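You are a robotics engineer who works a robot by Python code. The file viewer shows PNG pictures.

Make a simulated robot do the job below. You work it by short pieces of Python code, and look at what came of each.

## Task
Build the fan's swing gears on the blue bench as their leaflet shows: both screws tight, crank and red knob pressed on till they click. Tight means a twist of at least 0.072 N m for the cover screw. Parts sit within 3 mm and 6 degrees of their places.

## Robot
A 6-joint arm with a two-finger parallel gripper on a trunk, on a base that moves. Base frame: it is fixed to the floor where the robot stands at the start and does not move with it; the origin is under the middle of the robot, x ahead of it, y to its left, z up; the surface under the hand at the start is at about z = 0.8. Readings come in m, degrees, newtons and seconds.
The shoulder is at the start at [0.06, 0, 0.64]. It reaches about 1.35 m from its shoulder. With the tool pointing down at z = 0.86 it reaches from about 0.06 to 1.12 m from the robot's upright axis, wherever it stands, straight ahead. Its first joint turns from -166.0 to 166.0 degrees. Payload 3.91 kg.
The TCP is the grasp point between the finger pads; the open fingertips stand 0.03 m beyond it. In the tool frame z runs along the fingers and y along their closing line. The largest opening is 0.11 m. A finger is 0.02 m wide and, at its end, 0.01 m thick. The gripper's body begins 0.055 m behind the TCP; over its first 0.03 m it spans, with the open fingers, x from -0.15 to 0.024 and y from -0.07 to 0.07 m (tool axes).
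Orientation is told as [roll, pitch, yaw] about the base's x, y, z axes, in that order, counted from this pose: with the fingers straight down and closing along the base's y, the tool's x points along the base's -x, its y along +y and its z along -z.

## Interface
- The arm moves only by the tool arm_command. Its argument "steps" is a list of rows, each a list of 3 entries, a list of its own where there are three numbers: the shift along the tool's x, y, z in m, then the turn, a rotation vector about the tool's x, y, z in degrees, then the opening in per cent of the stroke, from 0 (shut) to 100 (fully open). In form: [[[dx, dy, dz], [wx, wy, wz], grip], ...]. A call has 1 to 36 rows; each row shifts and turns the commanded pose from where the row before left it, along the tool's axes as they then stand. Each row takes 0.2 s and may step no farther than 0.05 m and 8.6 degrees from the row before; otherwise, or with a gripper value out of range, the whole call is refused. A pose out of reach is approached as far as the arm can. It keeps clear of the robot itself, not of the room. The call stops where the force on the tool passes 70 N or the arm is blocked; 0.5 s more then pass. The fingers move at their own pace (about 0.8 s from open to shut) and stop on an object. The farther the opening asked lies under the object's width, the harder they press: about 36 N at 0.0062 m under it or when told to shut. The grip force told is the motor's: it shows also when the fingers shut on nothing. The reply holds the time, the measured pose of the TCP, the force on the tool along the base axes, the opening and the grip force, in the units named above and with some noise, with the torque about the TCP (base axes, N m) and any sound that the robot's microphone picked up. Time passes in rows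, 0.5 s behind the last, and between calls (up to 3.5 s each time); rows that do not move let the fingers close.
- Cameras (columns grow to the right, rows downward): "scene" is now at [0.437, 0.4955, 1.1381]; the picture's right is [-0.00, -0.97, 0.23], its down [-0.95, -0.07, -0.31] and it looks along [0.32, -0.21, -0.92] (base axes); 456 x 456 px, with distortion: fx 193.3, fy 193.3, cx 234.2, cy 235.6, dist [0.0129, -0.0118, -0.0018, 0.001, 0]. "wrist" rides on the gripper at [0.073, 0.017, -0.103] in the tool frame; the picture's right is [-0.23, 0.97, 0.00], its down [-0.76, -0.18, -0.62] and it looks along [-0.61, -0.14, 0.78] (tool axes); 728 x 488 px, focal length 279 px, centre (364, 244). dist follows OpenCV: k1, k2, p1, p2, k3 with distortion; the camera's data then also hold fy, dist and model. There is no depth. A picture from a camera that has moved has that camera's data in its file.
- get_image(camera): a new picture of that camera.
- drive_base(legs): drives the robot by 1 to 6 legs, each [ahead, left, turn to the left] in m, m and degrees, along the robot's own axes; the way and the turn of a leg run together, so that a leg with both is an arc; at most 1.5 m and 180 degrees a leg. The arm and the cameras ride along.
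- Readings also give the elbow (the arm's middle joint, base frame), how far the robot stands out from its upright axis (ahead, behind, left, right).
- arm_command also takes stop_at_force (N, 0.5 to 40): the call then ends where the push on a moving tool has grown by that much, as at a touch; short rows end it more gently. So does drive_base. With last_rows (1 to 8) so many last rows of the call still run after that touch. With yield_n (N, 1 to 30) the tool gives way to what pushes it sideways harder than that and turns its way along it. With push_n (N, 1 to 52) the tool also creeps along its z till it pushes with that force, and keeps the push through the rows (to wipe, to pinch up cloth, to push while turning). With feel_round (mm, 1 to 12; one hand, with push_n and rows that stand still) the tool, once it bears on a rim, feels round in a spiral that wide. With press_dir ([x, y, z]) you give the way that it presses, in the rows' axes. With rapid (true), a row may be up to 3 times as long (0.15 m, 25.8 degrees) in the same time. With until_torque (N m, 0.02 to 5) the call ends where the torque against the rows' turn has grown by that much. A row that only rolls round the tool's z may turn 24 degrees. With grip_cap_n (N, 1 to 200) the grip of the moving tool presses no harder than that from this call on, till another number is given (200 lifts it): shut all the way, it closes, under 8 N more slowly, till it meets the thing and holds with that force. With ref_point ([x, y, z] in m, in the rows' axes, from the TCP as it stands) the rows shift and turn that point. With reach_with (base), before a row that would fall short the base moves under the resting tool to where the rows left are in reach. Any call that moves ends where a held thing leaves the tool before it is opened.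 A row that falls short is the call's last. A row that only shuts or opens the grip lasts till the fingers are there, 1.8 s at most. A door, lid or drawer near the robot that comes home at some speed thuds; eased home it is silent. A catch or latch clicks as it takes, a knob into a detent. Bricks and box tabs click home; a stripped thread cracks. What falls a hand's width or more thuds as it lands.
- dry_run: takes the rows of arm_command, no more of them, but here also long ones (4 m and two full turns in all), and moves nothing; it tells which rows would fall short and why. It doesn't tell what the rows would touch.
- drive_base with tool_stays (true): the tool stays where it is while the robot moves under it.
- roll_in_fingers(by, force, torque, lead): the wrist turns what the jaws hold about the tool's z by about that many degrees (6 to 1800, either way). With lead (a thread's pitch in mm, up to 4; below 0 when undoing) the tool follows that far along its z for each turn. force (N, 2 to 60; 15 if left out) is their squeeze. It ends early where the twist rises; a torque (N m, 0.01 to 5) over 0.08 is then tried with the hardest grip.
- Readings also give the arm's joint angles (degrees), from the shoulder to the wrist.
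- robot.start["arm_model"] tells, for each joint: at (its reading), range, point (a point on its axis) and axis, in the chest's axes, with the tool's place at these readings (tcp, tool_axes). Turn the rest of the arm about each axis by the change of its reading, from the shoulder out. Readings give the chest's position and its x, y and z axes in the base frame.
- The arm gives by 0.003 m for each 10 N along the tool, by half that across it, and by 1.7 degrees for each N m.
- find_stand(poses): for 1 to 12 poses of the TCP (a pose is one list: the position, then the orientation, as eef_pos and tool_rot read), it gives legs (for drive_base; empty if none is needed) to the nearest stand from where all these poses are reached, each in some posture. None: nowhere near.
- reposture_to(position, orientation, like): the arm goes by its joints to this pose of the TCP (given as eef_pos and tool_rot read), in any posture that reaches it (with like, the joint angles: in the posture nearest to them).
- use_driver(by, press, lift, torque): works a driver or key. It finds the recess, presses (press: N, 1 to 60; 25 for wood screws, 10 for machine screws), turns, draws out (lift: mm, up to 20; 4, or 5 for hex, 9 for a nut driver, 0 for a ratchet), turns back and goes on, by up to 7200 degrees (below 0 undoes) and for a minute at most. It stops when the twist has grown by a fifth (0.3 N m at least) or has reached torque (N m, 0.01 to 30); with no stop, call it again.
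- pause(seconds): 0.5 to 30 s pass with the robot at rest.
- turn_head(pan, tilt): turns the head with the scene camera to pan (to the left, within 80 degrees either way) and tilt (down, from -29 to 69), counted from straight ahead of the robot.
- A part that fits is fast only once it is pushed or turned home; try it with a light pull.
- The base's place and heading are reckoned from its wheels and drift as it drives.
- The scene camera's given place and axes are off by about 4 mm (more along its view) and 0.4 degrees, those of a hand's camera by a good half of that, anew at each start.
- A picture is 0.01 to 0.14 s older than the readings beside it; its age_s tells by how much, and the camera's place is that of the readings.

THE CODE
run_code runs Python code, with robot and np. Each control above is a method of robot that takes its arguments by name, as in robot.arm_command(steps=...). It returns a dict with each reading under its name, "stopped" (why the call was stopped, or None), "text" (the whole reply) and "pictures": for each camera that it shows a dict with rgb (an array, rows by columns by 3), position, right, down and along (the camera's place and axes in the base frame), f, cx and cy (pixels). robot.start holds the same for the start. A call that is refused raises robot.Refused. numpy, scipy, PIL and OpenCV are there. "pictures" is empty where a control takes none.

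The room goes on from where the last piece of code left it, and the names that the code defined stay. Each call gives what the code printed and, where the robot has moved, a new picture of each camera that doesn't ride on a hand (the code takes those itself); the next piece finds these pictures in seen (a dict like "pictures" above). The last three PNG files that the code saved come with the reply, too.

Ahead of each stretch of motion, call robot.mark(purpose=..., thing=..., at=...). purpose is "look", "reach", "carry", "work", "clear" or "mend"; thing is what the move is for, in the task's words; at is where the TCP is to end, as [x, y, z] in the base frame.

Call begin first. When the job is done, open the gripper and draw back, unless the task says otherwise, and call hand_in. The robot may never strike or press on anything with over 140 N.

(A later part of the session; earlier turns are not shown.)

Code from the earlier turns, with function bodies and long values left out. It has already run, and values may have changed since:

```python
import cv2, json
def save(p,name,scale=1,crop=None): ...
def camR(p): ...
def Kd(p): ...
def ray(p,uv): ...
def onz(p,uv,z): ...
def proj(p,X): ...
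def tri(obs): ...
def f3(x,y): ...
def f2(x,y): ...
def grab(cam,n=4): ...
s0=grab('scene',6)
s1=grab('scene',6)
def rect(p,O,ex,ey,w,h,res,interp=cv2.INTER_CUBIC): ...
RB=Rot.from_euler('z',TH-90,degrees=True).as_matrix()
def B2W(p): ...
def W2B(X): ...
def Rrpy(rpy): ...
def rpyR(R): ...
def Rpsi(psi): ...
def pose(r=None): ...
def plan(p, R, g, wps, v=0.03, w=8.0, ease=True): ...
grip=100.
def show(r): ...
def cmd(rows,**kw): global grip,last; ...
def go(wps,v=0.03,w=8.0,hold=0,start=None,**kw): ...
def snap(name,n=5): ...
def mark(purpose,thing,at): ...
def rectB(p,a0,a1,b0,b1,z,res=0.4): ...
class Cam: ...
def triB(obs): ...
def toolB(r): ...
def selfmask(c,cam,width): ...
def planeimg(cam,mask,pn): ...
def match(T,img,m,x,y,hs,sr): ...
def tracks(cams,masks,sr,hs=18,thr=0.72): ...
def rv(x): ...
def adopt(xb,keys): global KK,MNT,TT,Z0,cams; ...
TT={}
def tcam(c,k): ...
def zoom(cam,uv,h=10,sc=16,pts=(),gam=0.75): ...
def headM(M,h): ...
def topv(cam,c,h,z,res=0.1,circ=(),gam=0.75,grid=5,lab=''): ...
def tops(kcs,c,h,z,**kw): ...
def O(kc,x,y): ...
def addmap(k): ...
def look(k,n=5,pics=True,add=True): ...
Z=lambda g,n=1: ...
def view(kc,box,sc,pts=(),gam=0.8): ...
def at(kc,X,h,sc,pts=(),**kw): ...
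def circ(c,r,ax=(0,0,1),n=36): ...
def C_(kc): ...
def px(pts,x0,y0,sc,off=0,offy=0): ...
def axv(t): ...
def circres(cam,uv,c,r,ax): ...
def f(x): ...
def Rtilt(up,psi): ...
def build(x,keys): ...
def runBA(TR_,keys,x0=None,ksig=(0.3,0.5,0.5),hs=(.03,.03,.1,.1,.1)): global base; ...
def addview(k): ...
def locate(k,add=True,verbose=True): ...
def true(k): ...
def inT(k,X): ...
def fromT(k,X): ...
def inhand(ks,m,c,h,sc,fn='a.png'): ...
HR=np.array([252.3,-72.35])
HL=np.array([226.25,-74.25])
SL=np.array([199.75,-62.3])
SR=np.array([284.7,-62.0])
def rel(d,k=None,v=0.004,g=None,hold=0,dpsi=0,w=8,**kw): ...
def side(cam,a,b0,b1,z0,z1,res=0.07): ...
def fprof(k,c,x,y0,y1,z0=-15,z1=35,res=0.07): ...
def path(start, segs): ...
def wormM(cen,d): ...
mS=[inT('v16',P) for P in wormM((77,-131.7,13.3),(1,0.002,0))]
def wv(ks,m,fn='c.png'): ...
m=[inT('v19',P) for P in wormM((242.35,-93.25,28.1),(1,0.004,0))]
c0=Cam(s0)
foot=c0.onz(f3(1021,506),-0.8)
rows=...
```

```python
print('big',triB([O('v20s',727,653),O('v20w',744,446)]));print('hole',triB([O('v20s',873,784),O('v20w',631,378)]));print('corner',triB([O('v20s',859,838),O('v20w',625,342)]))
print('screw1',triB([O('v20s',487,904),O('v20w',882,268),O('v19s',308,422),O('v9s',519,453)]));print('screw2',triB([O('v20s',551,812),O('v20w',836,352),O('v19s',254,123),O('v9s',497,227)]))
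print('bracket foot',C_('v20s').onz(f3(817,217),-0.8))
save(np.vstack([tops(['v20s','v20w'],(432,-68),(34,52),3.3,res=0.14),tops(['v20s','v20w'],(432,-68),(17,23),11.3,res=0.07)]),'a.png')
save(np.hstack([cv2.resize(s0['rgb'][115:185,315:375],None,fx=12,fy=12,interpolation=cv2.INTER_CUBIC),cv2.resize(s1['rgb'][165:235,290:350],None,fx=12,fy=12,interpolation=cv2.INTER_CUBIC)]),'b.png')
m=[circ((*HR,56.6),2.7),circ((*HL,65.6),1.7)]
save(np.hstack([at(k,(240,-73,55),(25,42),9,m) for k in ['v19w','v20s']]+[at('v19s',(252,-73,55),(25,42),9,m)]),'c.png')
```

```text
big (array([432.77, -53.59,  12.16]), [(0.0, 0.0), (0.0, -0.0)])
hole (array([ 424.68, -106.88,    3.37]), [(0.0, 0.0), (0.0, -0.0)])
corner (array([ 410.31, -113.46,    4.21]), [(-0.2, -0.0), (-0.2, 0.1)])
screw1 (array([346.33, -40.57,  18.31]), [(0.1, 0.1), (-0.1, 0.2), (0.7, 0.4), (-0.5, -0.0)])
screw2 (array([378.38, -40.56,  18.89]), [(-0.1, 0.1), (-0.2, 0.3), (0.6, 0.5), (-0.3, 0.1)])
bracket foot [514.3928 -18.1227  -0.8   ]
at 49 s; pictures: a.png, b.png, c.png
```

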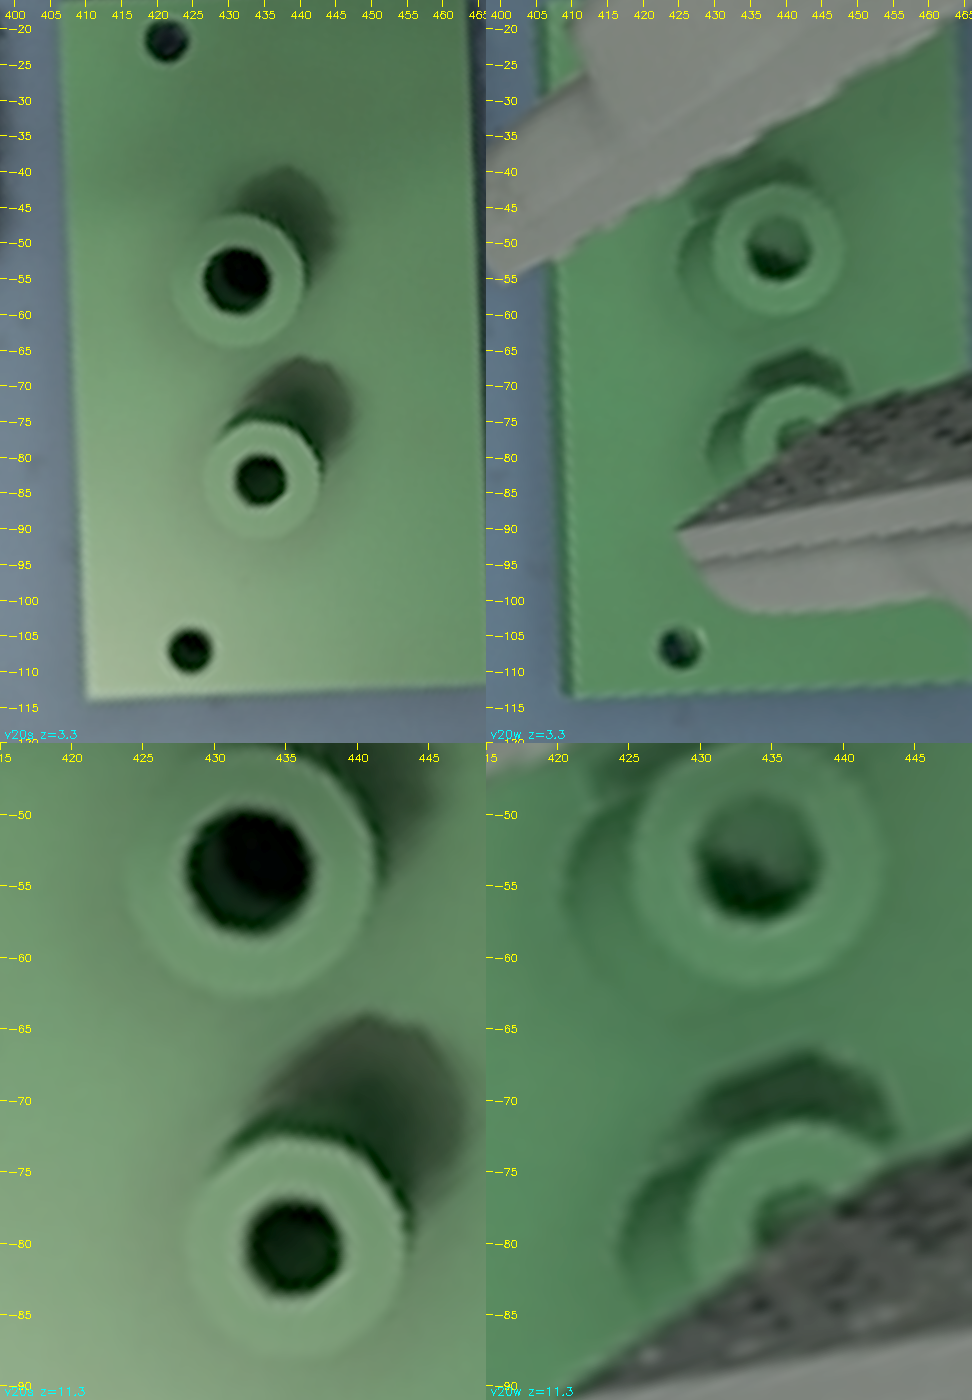

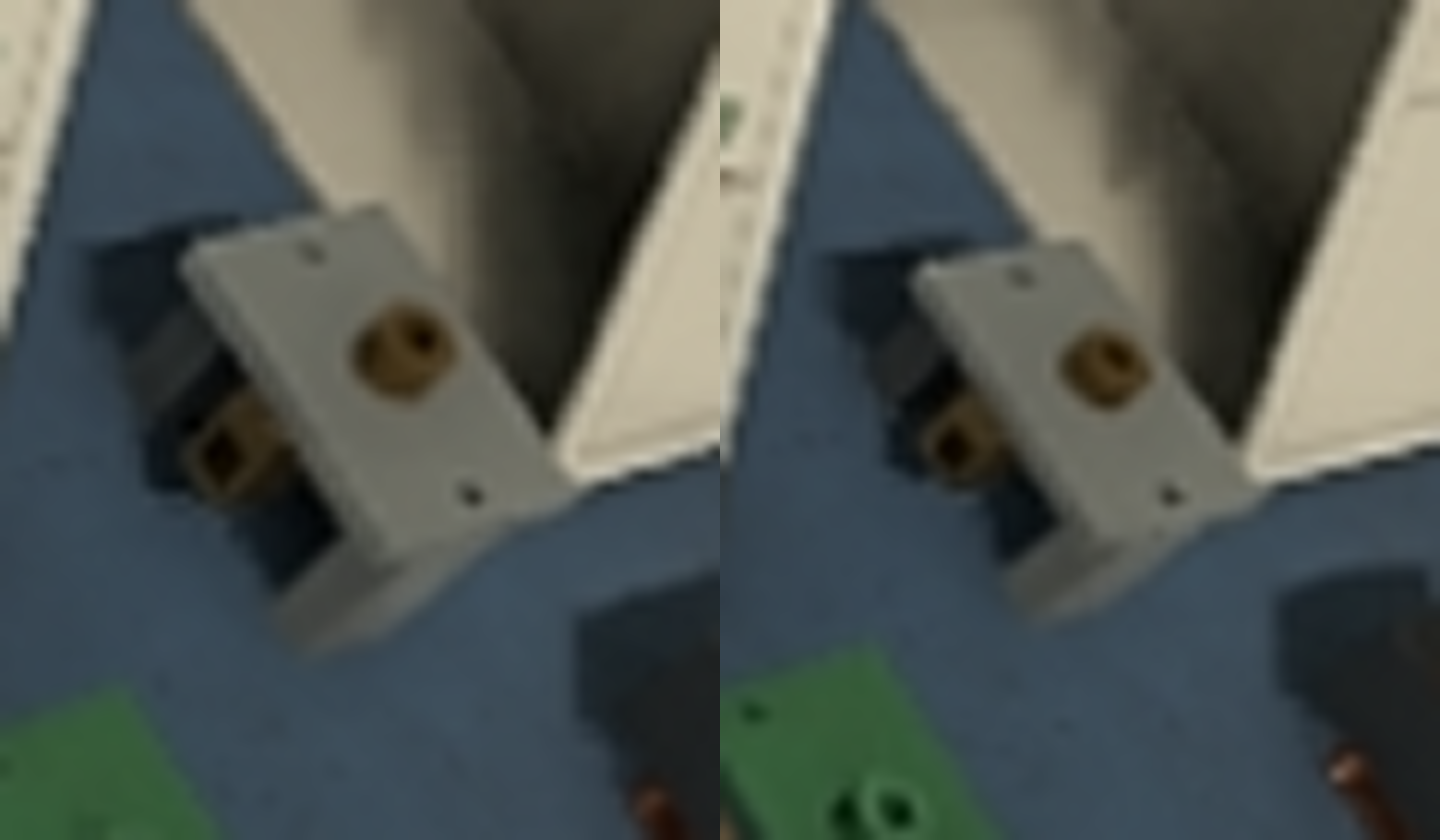

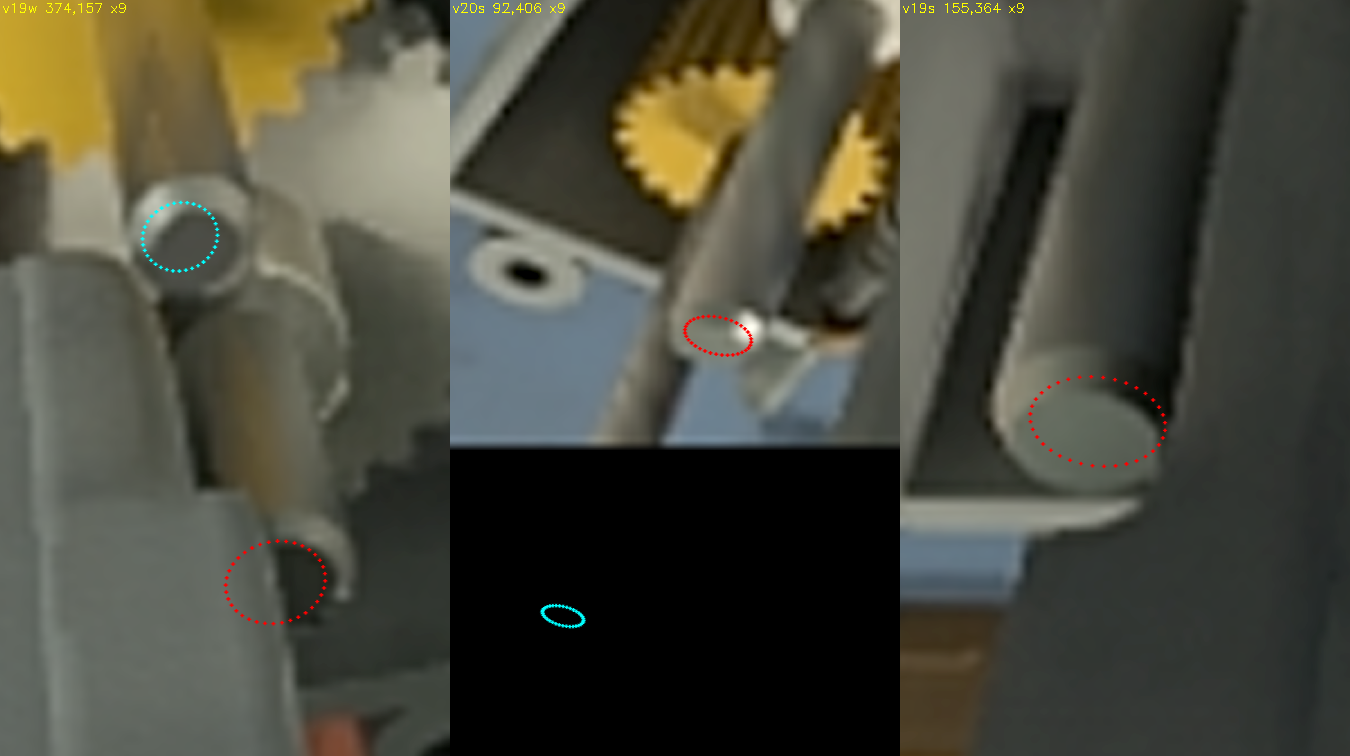

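```python
CB=np.array([432.7,-53.7]);ps=-38;xd=(RB.T@Rpsi(ps))[:2,0];tg=CB-1.5*xd;print(tg)
mark('reach','green cover',[*tg,34.5])
cmd(path(true('v20'),[([([tg[0]-6,tg[1]-3,66],-40,21),([*tg,54],ps,21),([*tg,47],ps,21)],0.016),('grip',21,1)]))
look('v21')
save(tops(['v20s','v20w','v21s','v21w'],(434,-66.5),(12,24),12.8,res=0.065,circ=[(*CB,4.3),(*CB,8.7),(435.8,-79.7,3.3),(435.8,-79.7,7.6)]),'c.png')
print(inT('v21',[[*CB,12.8],[435.8,-79.7,12.8]]))
```

```text
[433.6235 -52.518 ]
t 50.8 tcpB [433.2 -51.8  48.9] rot [-0.3, 0.2, -13.6] psi -38.0 F_B [-0.2 -0.2  0.3] M_B [-0.03  -0.041  0.   ] w 0.0229 ff 0.0 j7 31.8 stopped None ["joints allow a turn about the tool's z of: [140.0, -200.0]"]
v21 tcp [432.53 -52.17  48.43] tip [432.57 -52.25  18.43] rpy [ -0.16   0.07 -13.6 ] corr [-0.67 -0.38 -0.47  0.18  0.03 -0.  ] head [ 0.    0.04  0.13 -0.04  0.05] {'s': (46, 0.12), 'w': (62, 0.1)}
[[  1.056   -0.9784  35.6363]
 [ 19.6352 -19.4289  35.7131]]
at 51 s; pictures: scene, a.png, b.png, c.png
```

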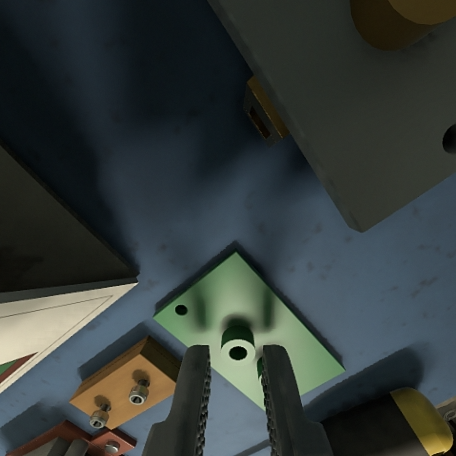

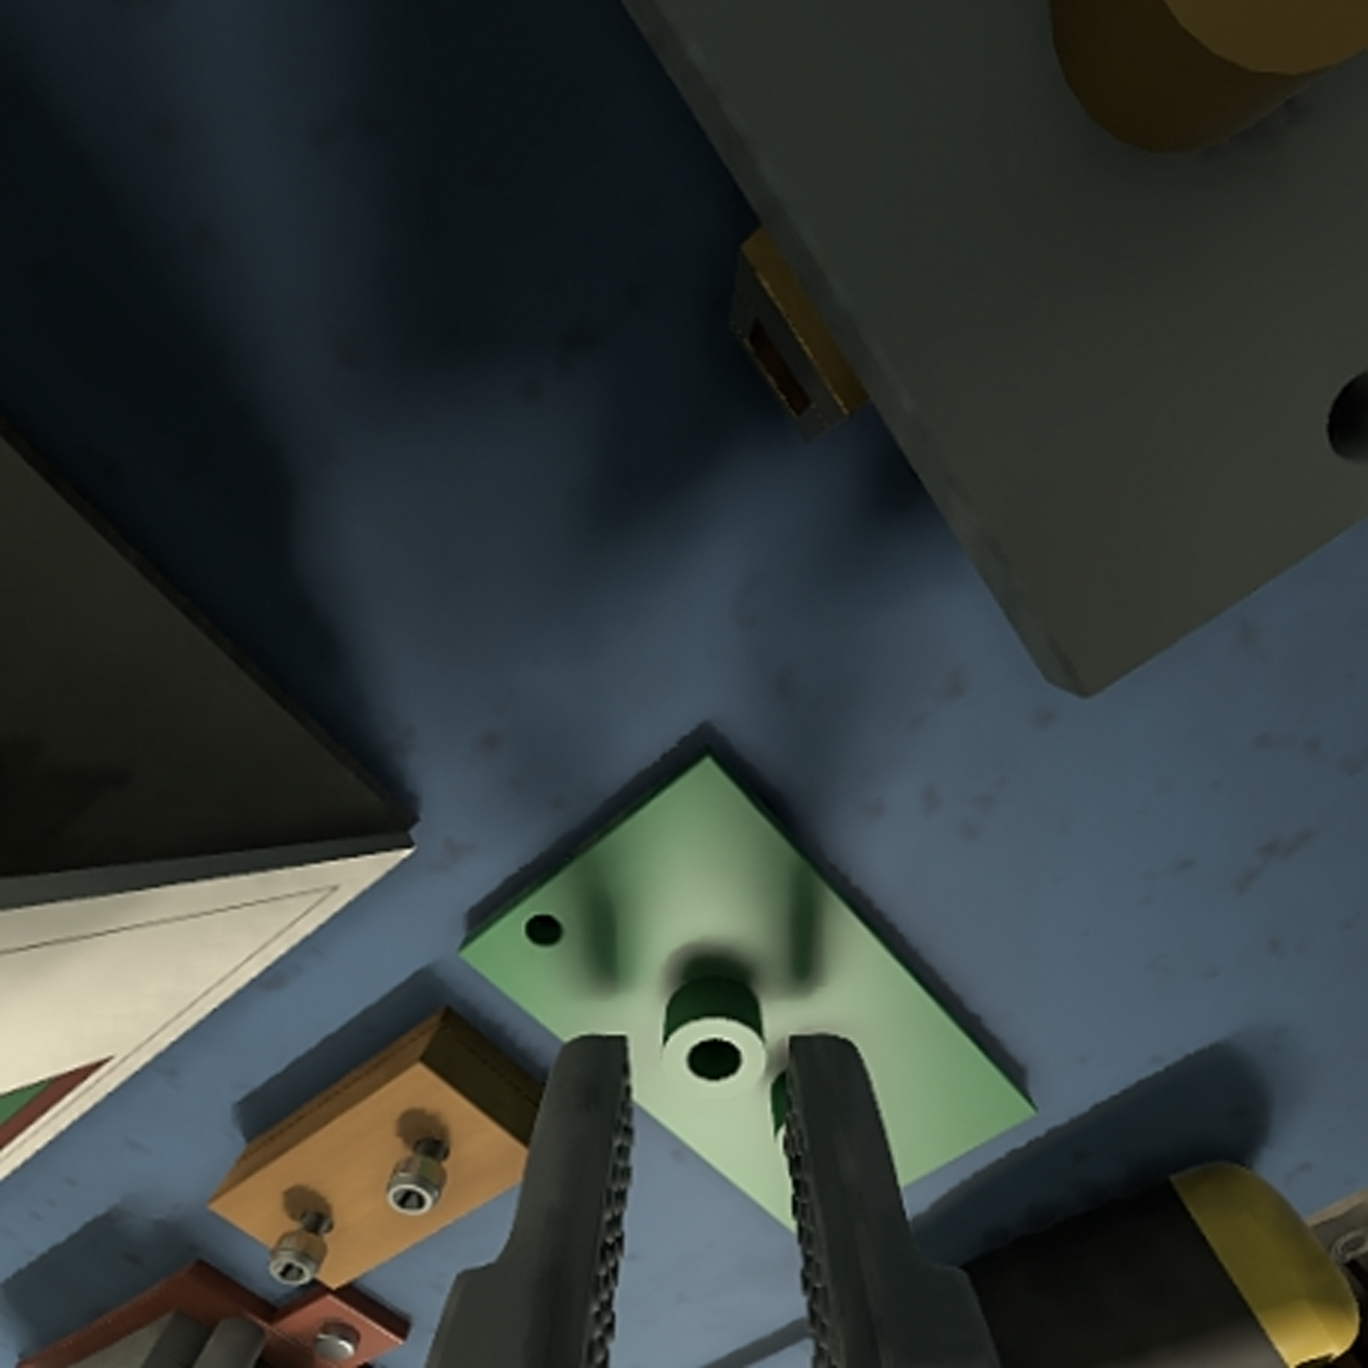

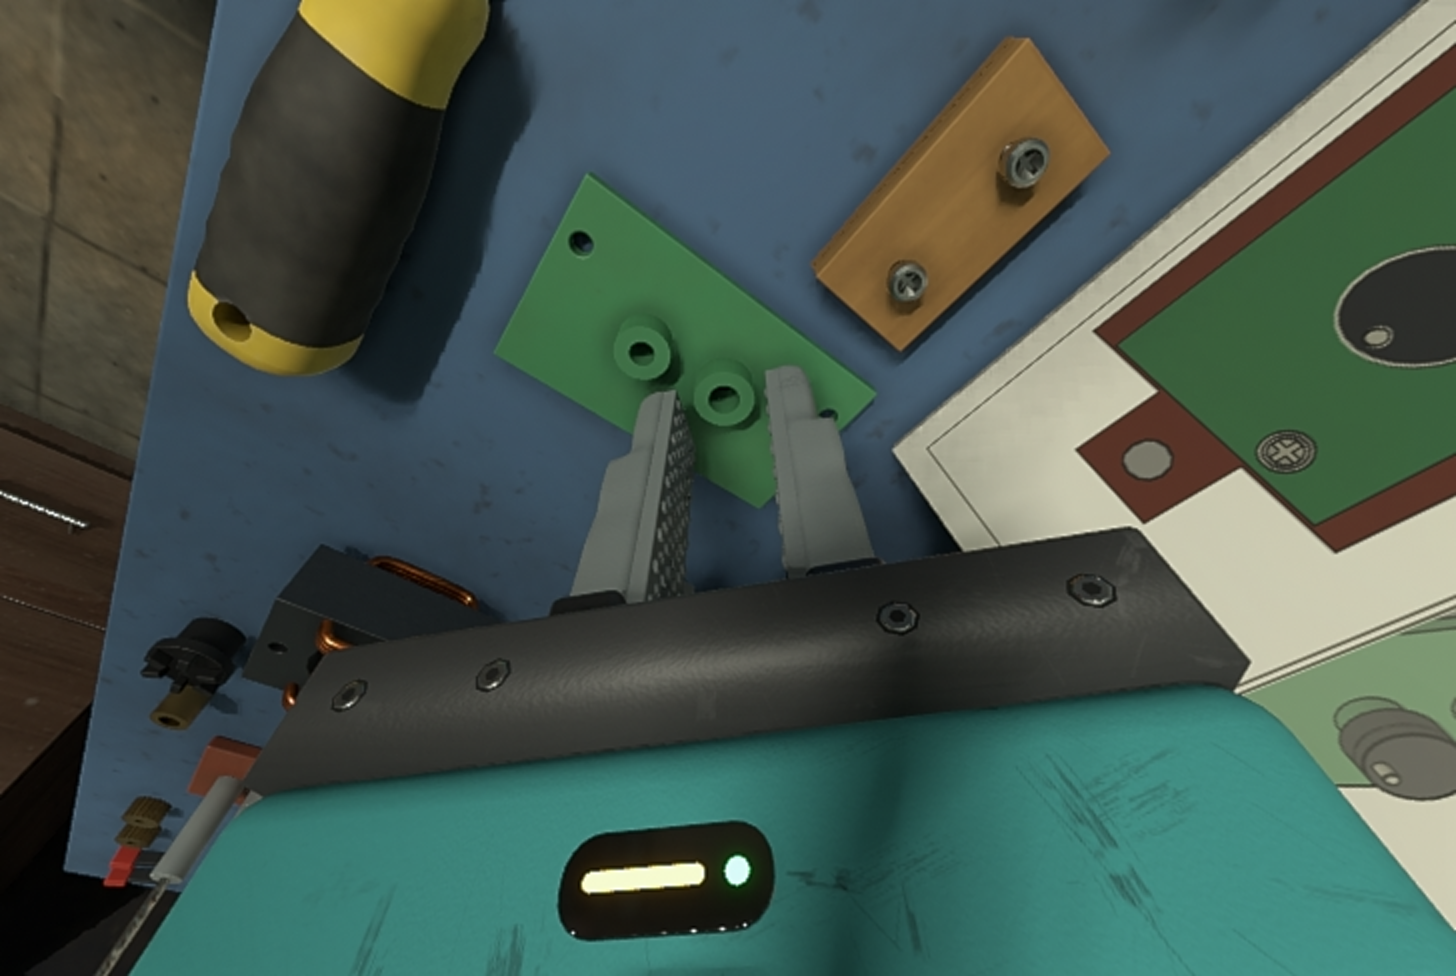

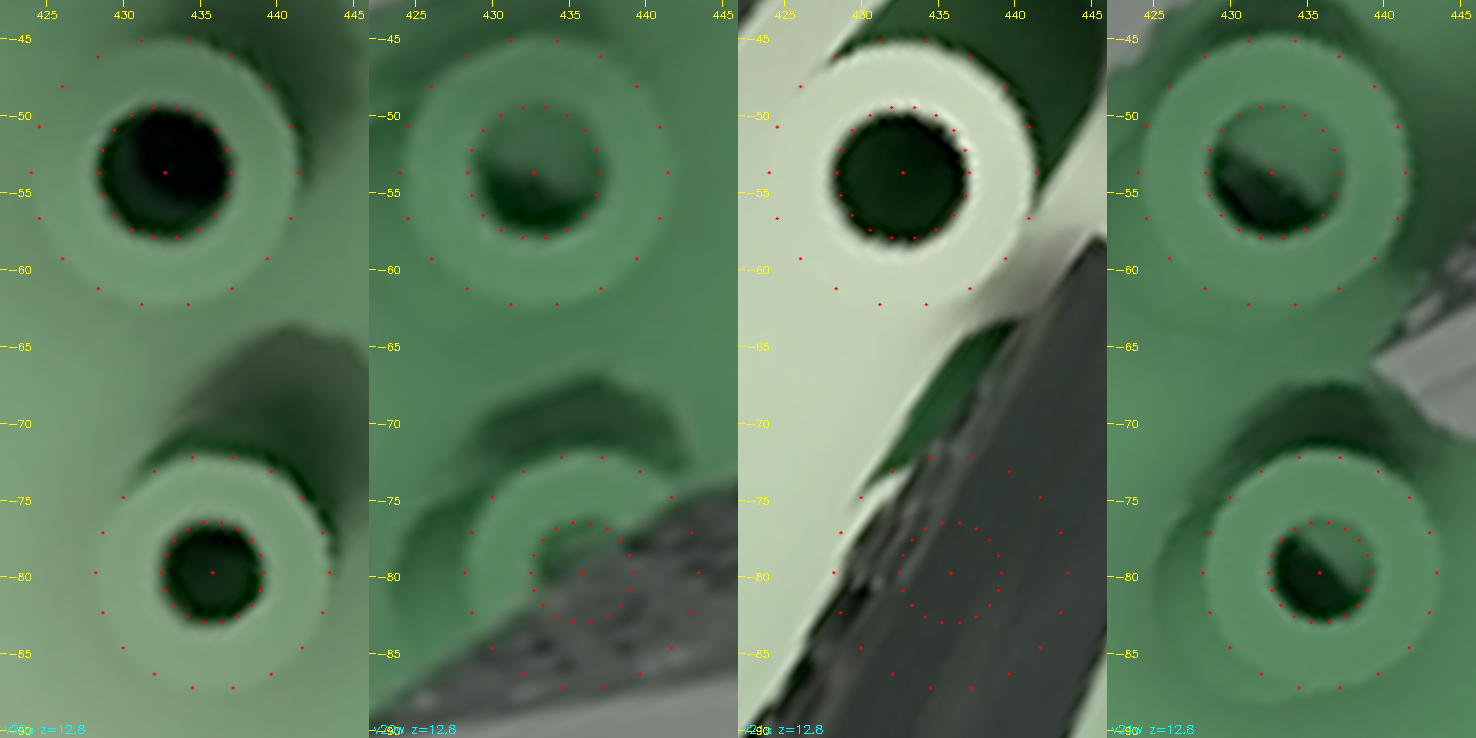

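```python
print(C_('v21s').onz(f3(1088,697),514.4,0))
CB=np.array([432.8,-53.7]);CS=np.array([435.85,-79.6]);tg=CB-1.5*xd
rel([*(tg-[432.57,-52.25]),-12.8],'v21',v=0.003,stop_at_force=3,hold=1)
look('v22',pics=False);print(inT('v22',[[*CB,13.2],[*CS,13.2]]))
```

```text
[514.4    -44.6716  -0.995 ]
t 52.3 tcpB [434.3 -52.1  34.9] rot [-0.2, 0.1, -13.7] psi -38.1 F_B [0.7 0.4 2.2] M_B [0.03  0.041 0.   ] w 0.0227 ff 0.1 j7 31.7 stopped None ["joints allow a turn about the tool's z of: [140.0, -200.0]"]
v22 tcp [434.25 -52.27  34.71] tip [434.3  -52.3    4.71] rpy [ -0.13  -0.01 -13.64] corr [-0.04 -0.21 -0.19  0.13 -0.01  0.06] head [ 0.    0.03  0.13 -0.03  0.02] {'s': (27, 0.14), 'w': (70, 0.09)}
[[  2.0267   0.3036  21.5078]
 [ 20.5458 -18.0582  21.544 ]]
at 52 s; pictures: scene
```

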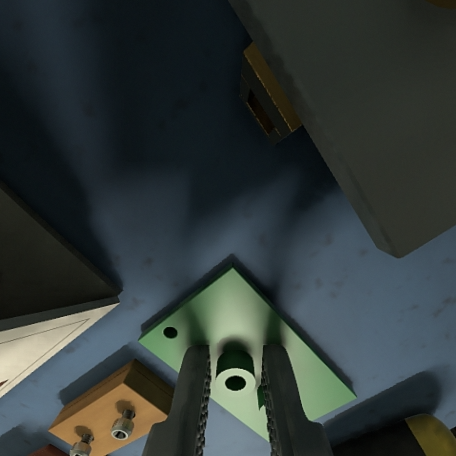

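```python
print(triB([O('v21s',1088,697),(C_('v22s'),(396.3,258))]))
cmd(Z(0,2),grip_cap_n=30)
mark('carry','green cover',[253.8,-73.6,70.8])
p=TT['v22'][0];ps2=-130;xd2=(RB.T@Rpsi(ps2))[:2,0];tg2=HR-2.0*xd2;print(tg2)
cmd(path(true('v22'),[([(p+[0,0,22],-38,0),(p+[-15,-6,50],-46,0),([330,-70,112],-95,0),([*tg2,114],ps2,0),([*tg2,107],ps2,0)],0.016,6.5),('grip',0,1)]))
look('v23')
```

```text
(array([500.4 , -18.86,  37.59]), [(-0.5, 0.5), (0.8, -0.6)])
t 53.3 tcpB [434.5 -52.1  35. ] rot [-0.1, -0.4, -13.7] psi -38.1 F_B [-0.5  0.9  4. ] M_B [0.071 0.012 0.02 ] w 0.0159 ff 27.0 j7 31.8 stopped None ['mean force: [0.02, 0.25, 3.5]', "joints allow a turn about the tool's z of: [140.0, -200.0]"]
[253.8321 -73.6356]
t 57.4 tcpB [254.  -75.2 106.4] rot [0.2, -0.2, -105.5] psi -129.9 F_B [ 0.5 -0.4 -0.4] M_B [0.004 0.009 0.01 ] w 0.0159 ff 27.0 j7 139.6 stopped None ["joints allow a turn about the tool's z of: [30.0, -310.0]"]
v23 tcp [253.69 -74.43 106.18] tip [253.75 -74.4   76.18] rpy [   0.1    -0.06 -105.48] corr [-0.31  0.82 -0.22  0.02  0.17  0.02] head [-0.01 -0.03 -0.16  0.09 -0.05] {'s': (179, 0.09), 'w': (117, 0.11)}
at 57 s; pictures: scene, a.png, b.png
```

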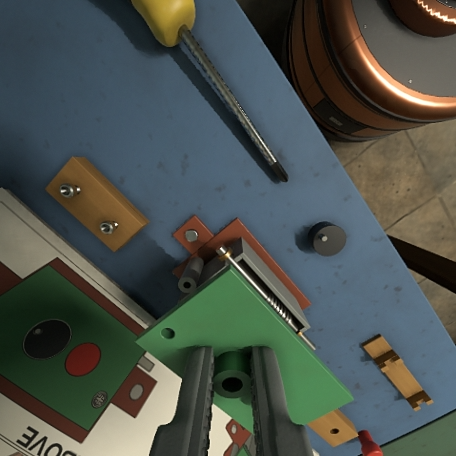

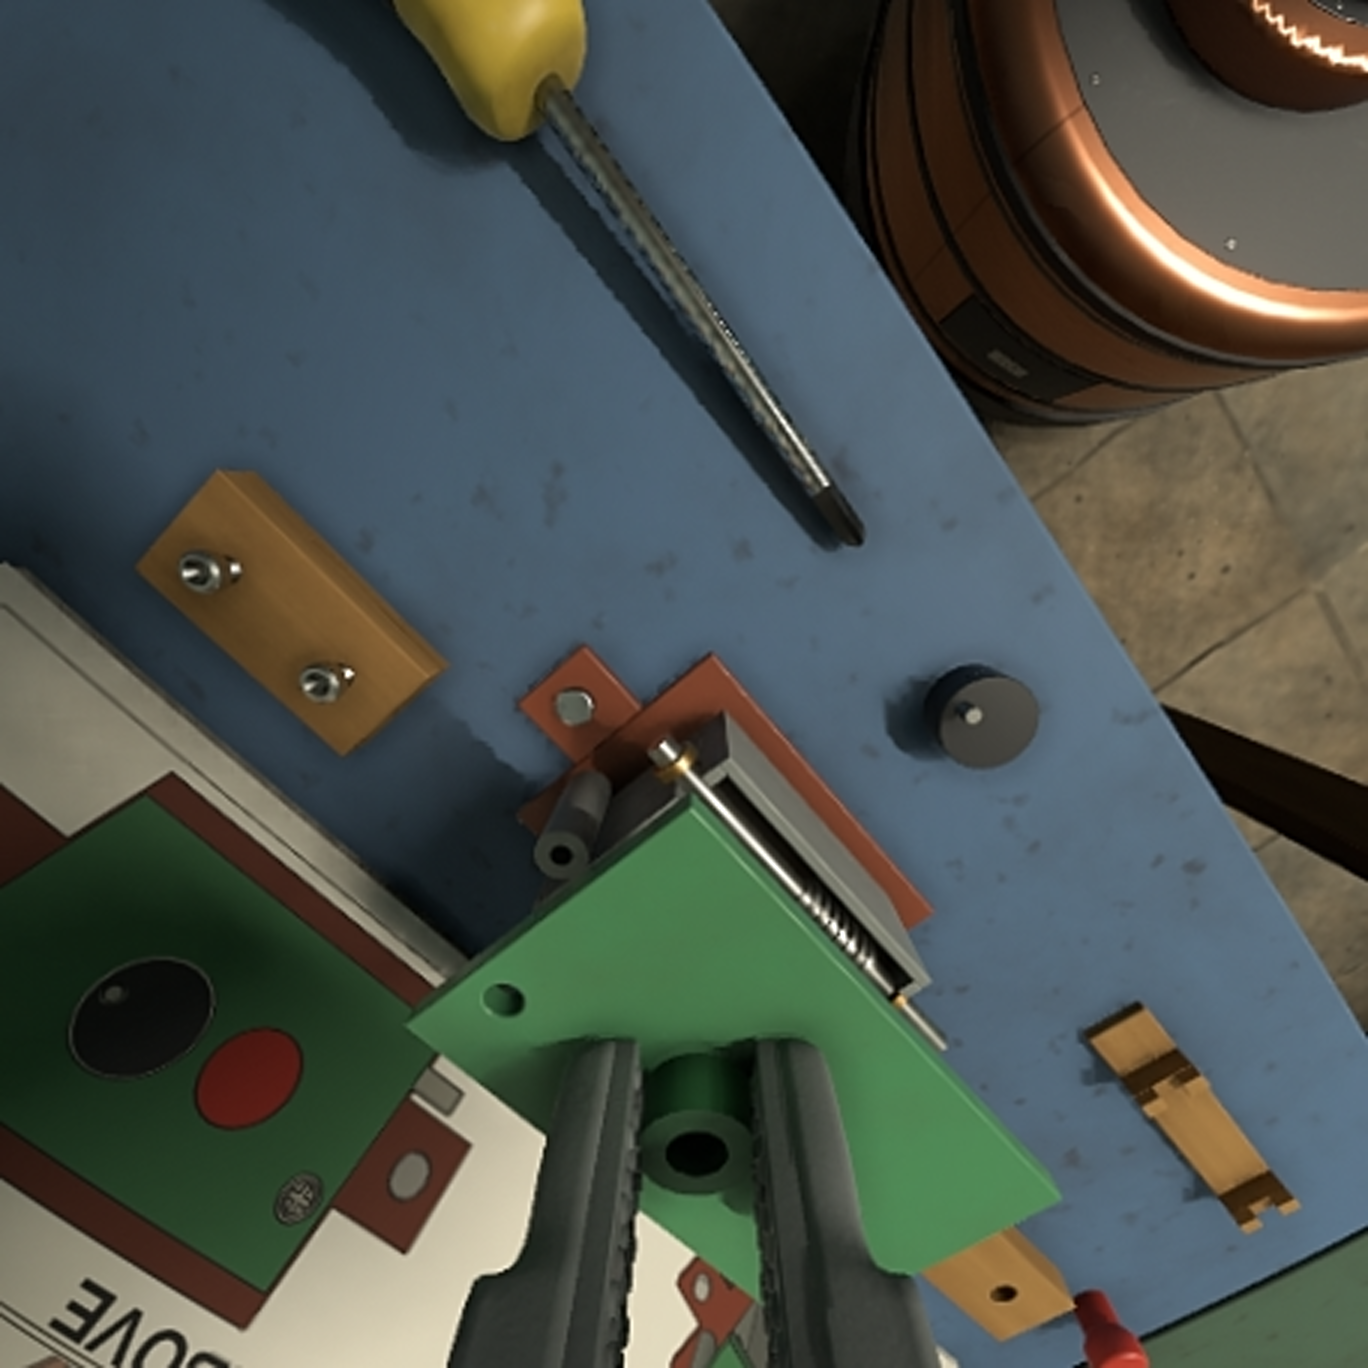

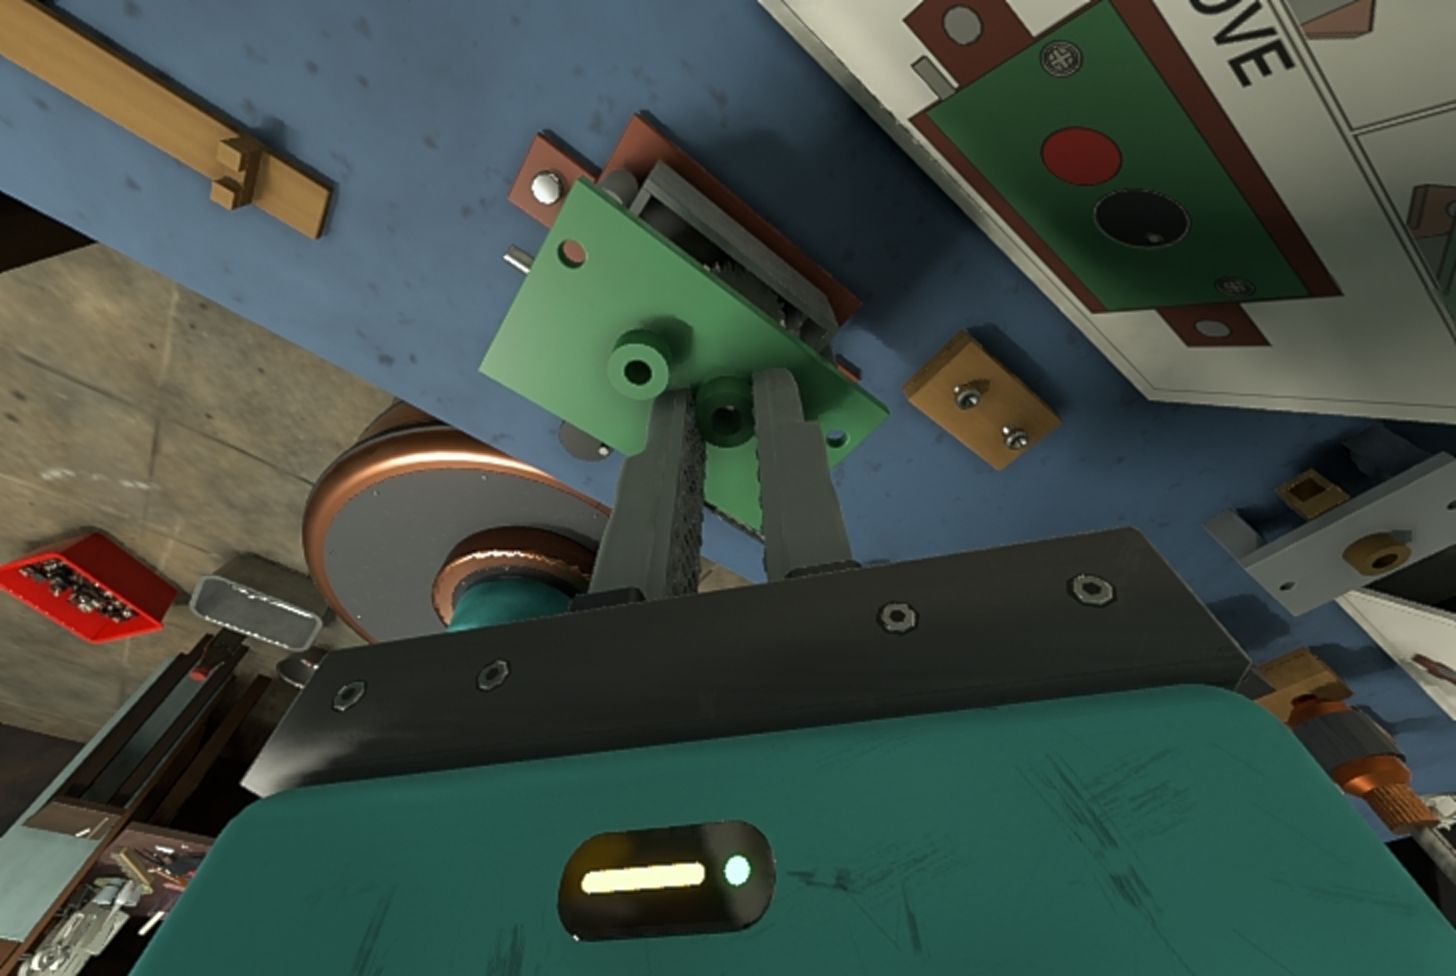

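```python
ks=['v23s','v23w']
def T4(ks,zp):
    return np.vstack([np.hstack([topv(C_(k),c,9,z,res=0.05,circ=[(*c,r)],grid=2,lab=k) for c,z,r in ((SL,zp,2.9),(HL,zp+9,3.4),(HR,zp+9,4.4),(SR,zp,2.9))]) for k in ks])
save(T4(ks,75.7),'a.png')
print(triB([O('v23s',408,1028),O('v23w',889,412)]),triB([O('v23s',1061,1198),O('v23w',480,370)]),triB([O('v23s',502,1000),O('v23w',837,438)]))
```

```text
(array([290.14, -47.99,  75.32]), [(-0.3, 0.0), (-0.2, -0.0)]) (array([ 193.84, -104.82,   75.18]), [(-0.5, -0.2), (-0.4, 0.2)]) (array([284.67, -62.95,  75.41]), [(0.0, -0.0), (0.0, 0.0)])
at 57 s; pictures: a.png
```

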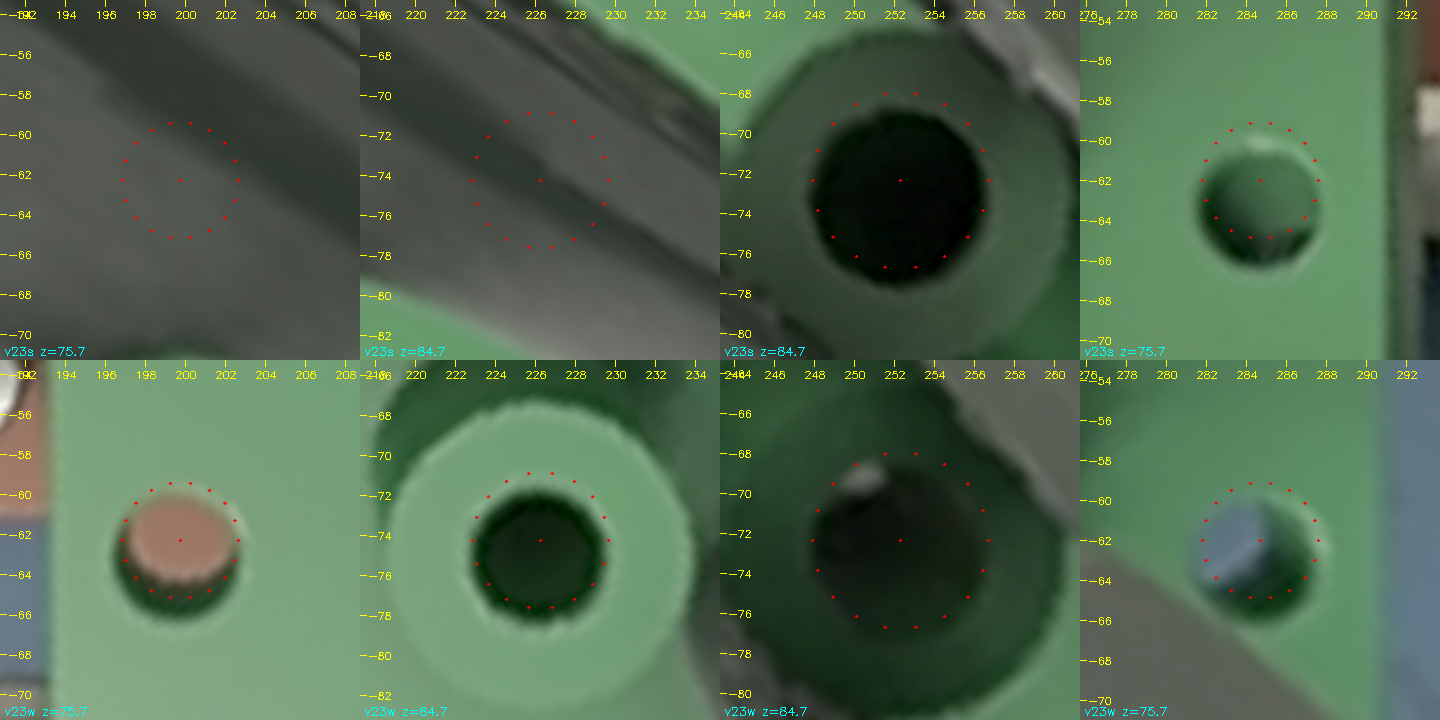

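```python
p,R=true('v23');P=TT['v23'][0]
rows=plan(p,R,0,[(B2W(P+[0.05,0.8,-2]),R,0)],0.003)+plan(B2W(P+[0.05,0.8,-2]),R,0,[(B2W(P+[0.05,0.7,-37.5]),R,0)],0.0035,ease=False)
cmd(rows,stop_at_force=5)
look('v24');save(T4(['v24s','v24w'],40.3),'c.png')
```

```text
t 60.2 tcpB [254.2 -73.3  71.9] rot [0.1, -0.2, -105.5] psi -129.9 F_B [ 0.6 -0.3  2.4] M_B [-0.047  0.065  0.05 ] w 0.0159 ff 26.7 j7 139.4 stopped None ["joints allow a turn about the tool's z of: [30.0, -310.0]"]
v24 tcp [254.36 -72.95  70.89] tip [254.41 -72.94  40.89] rpy [   0.08   -0.07 -105.46] corr [ 0.12  0.32 -1.01  0.07  0.12  0.04] head [-0.02 -0.03 -0.2   0.07 -0.09] {'s': (140, 0.11), 'w': (105, 0.13)}
at 60 s; pictures: scene, a.png, b.png, c.png
```

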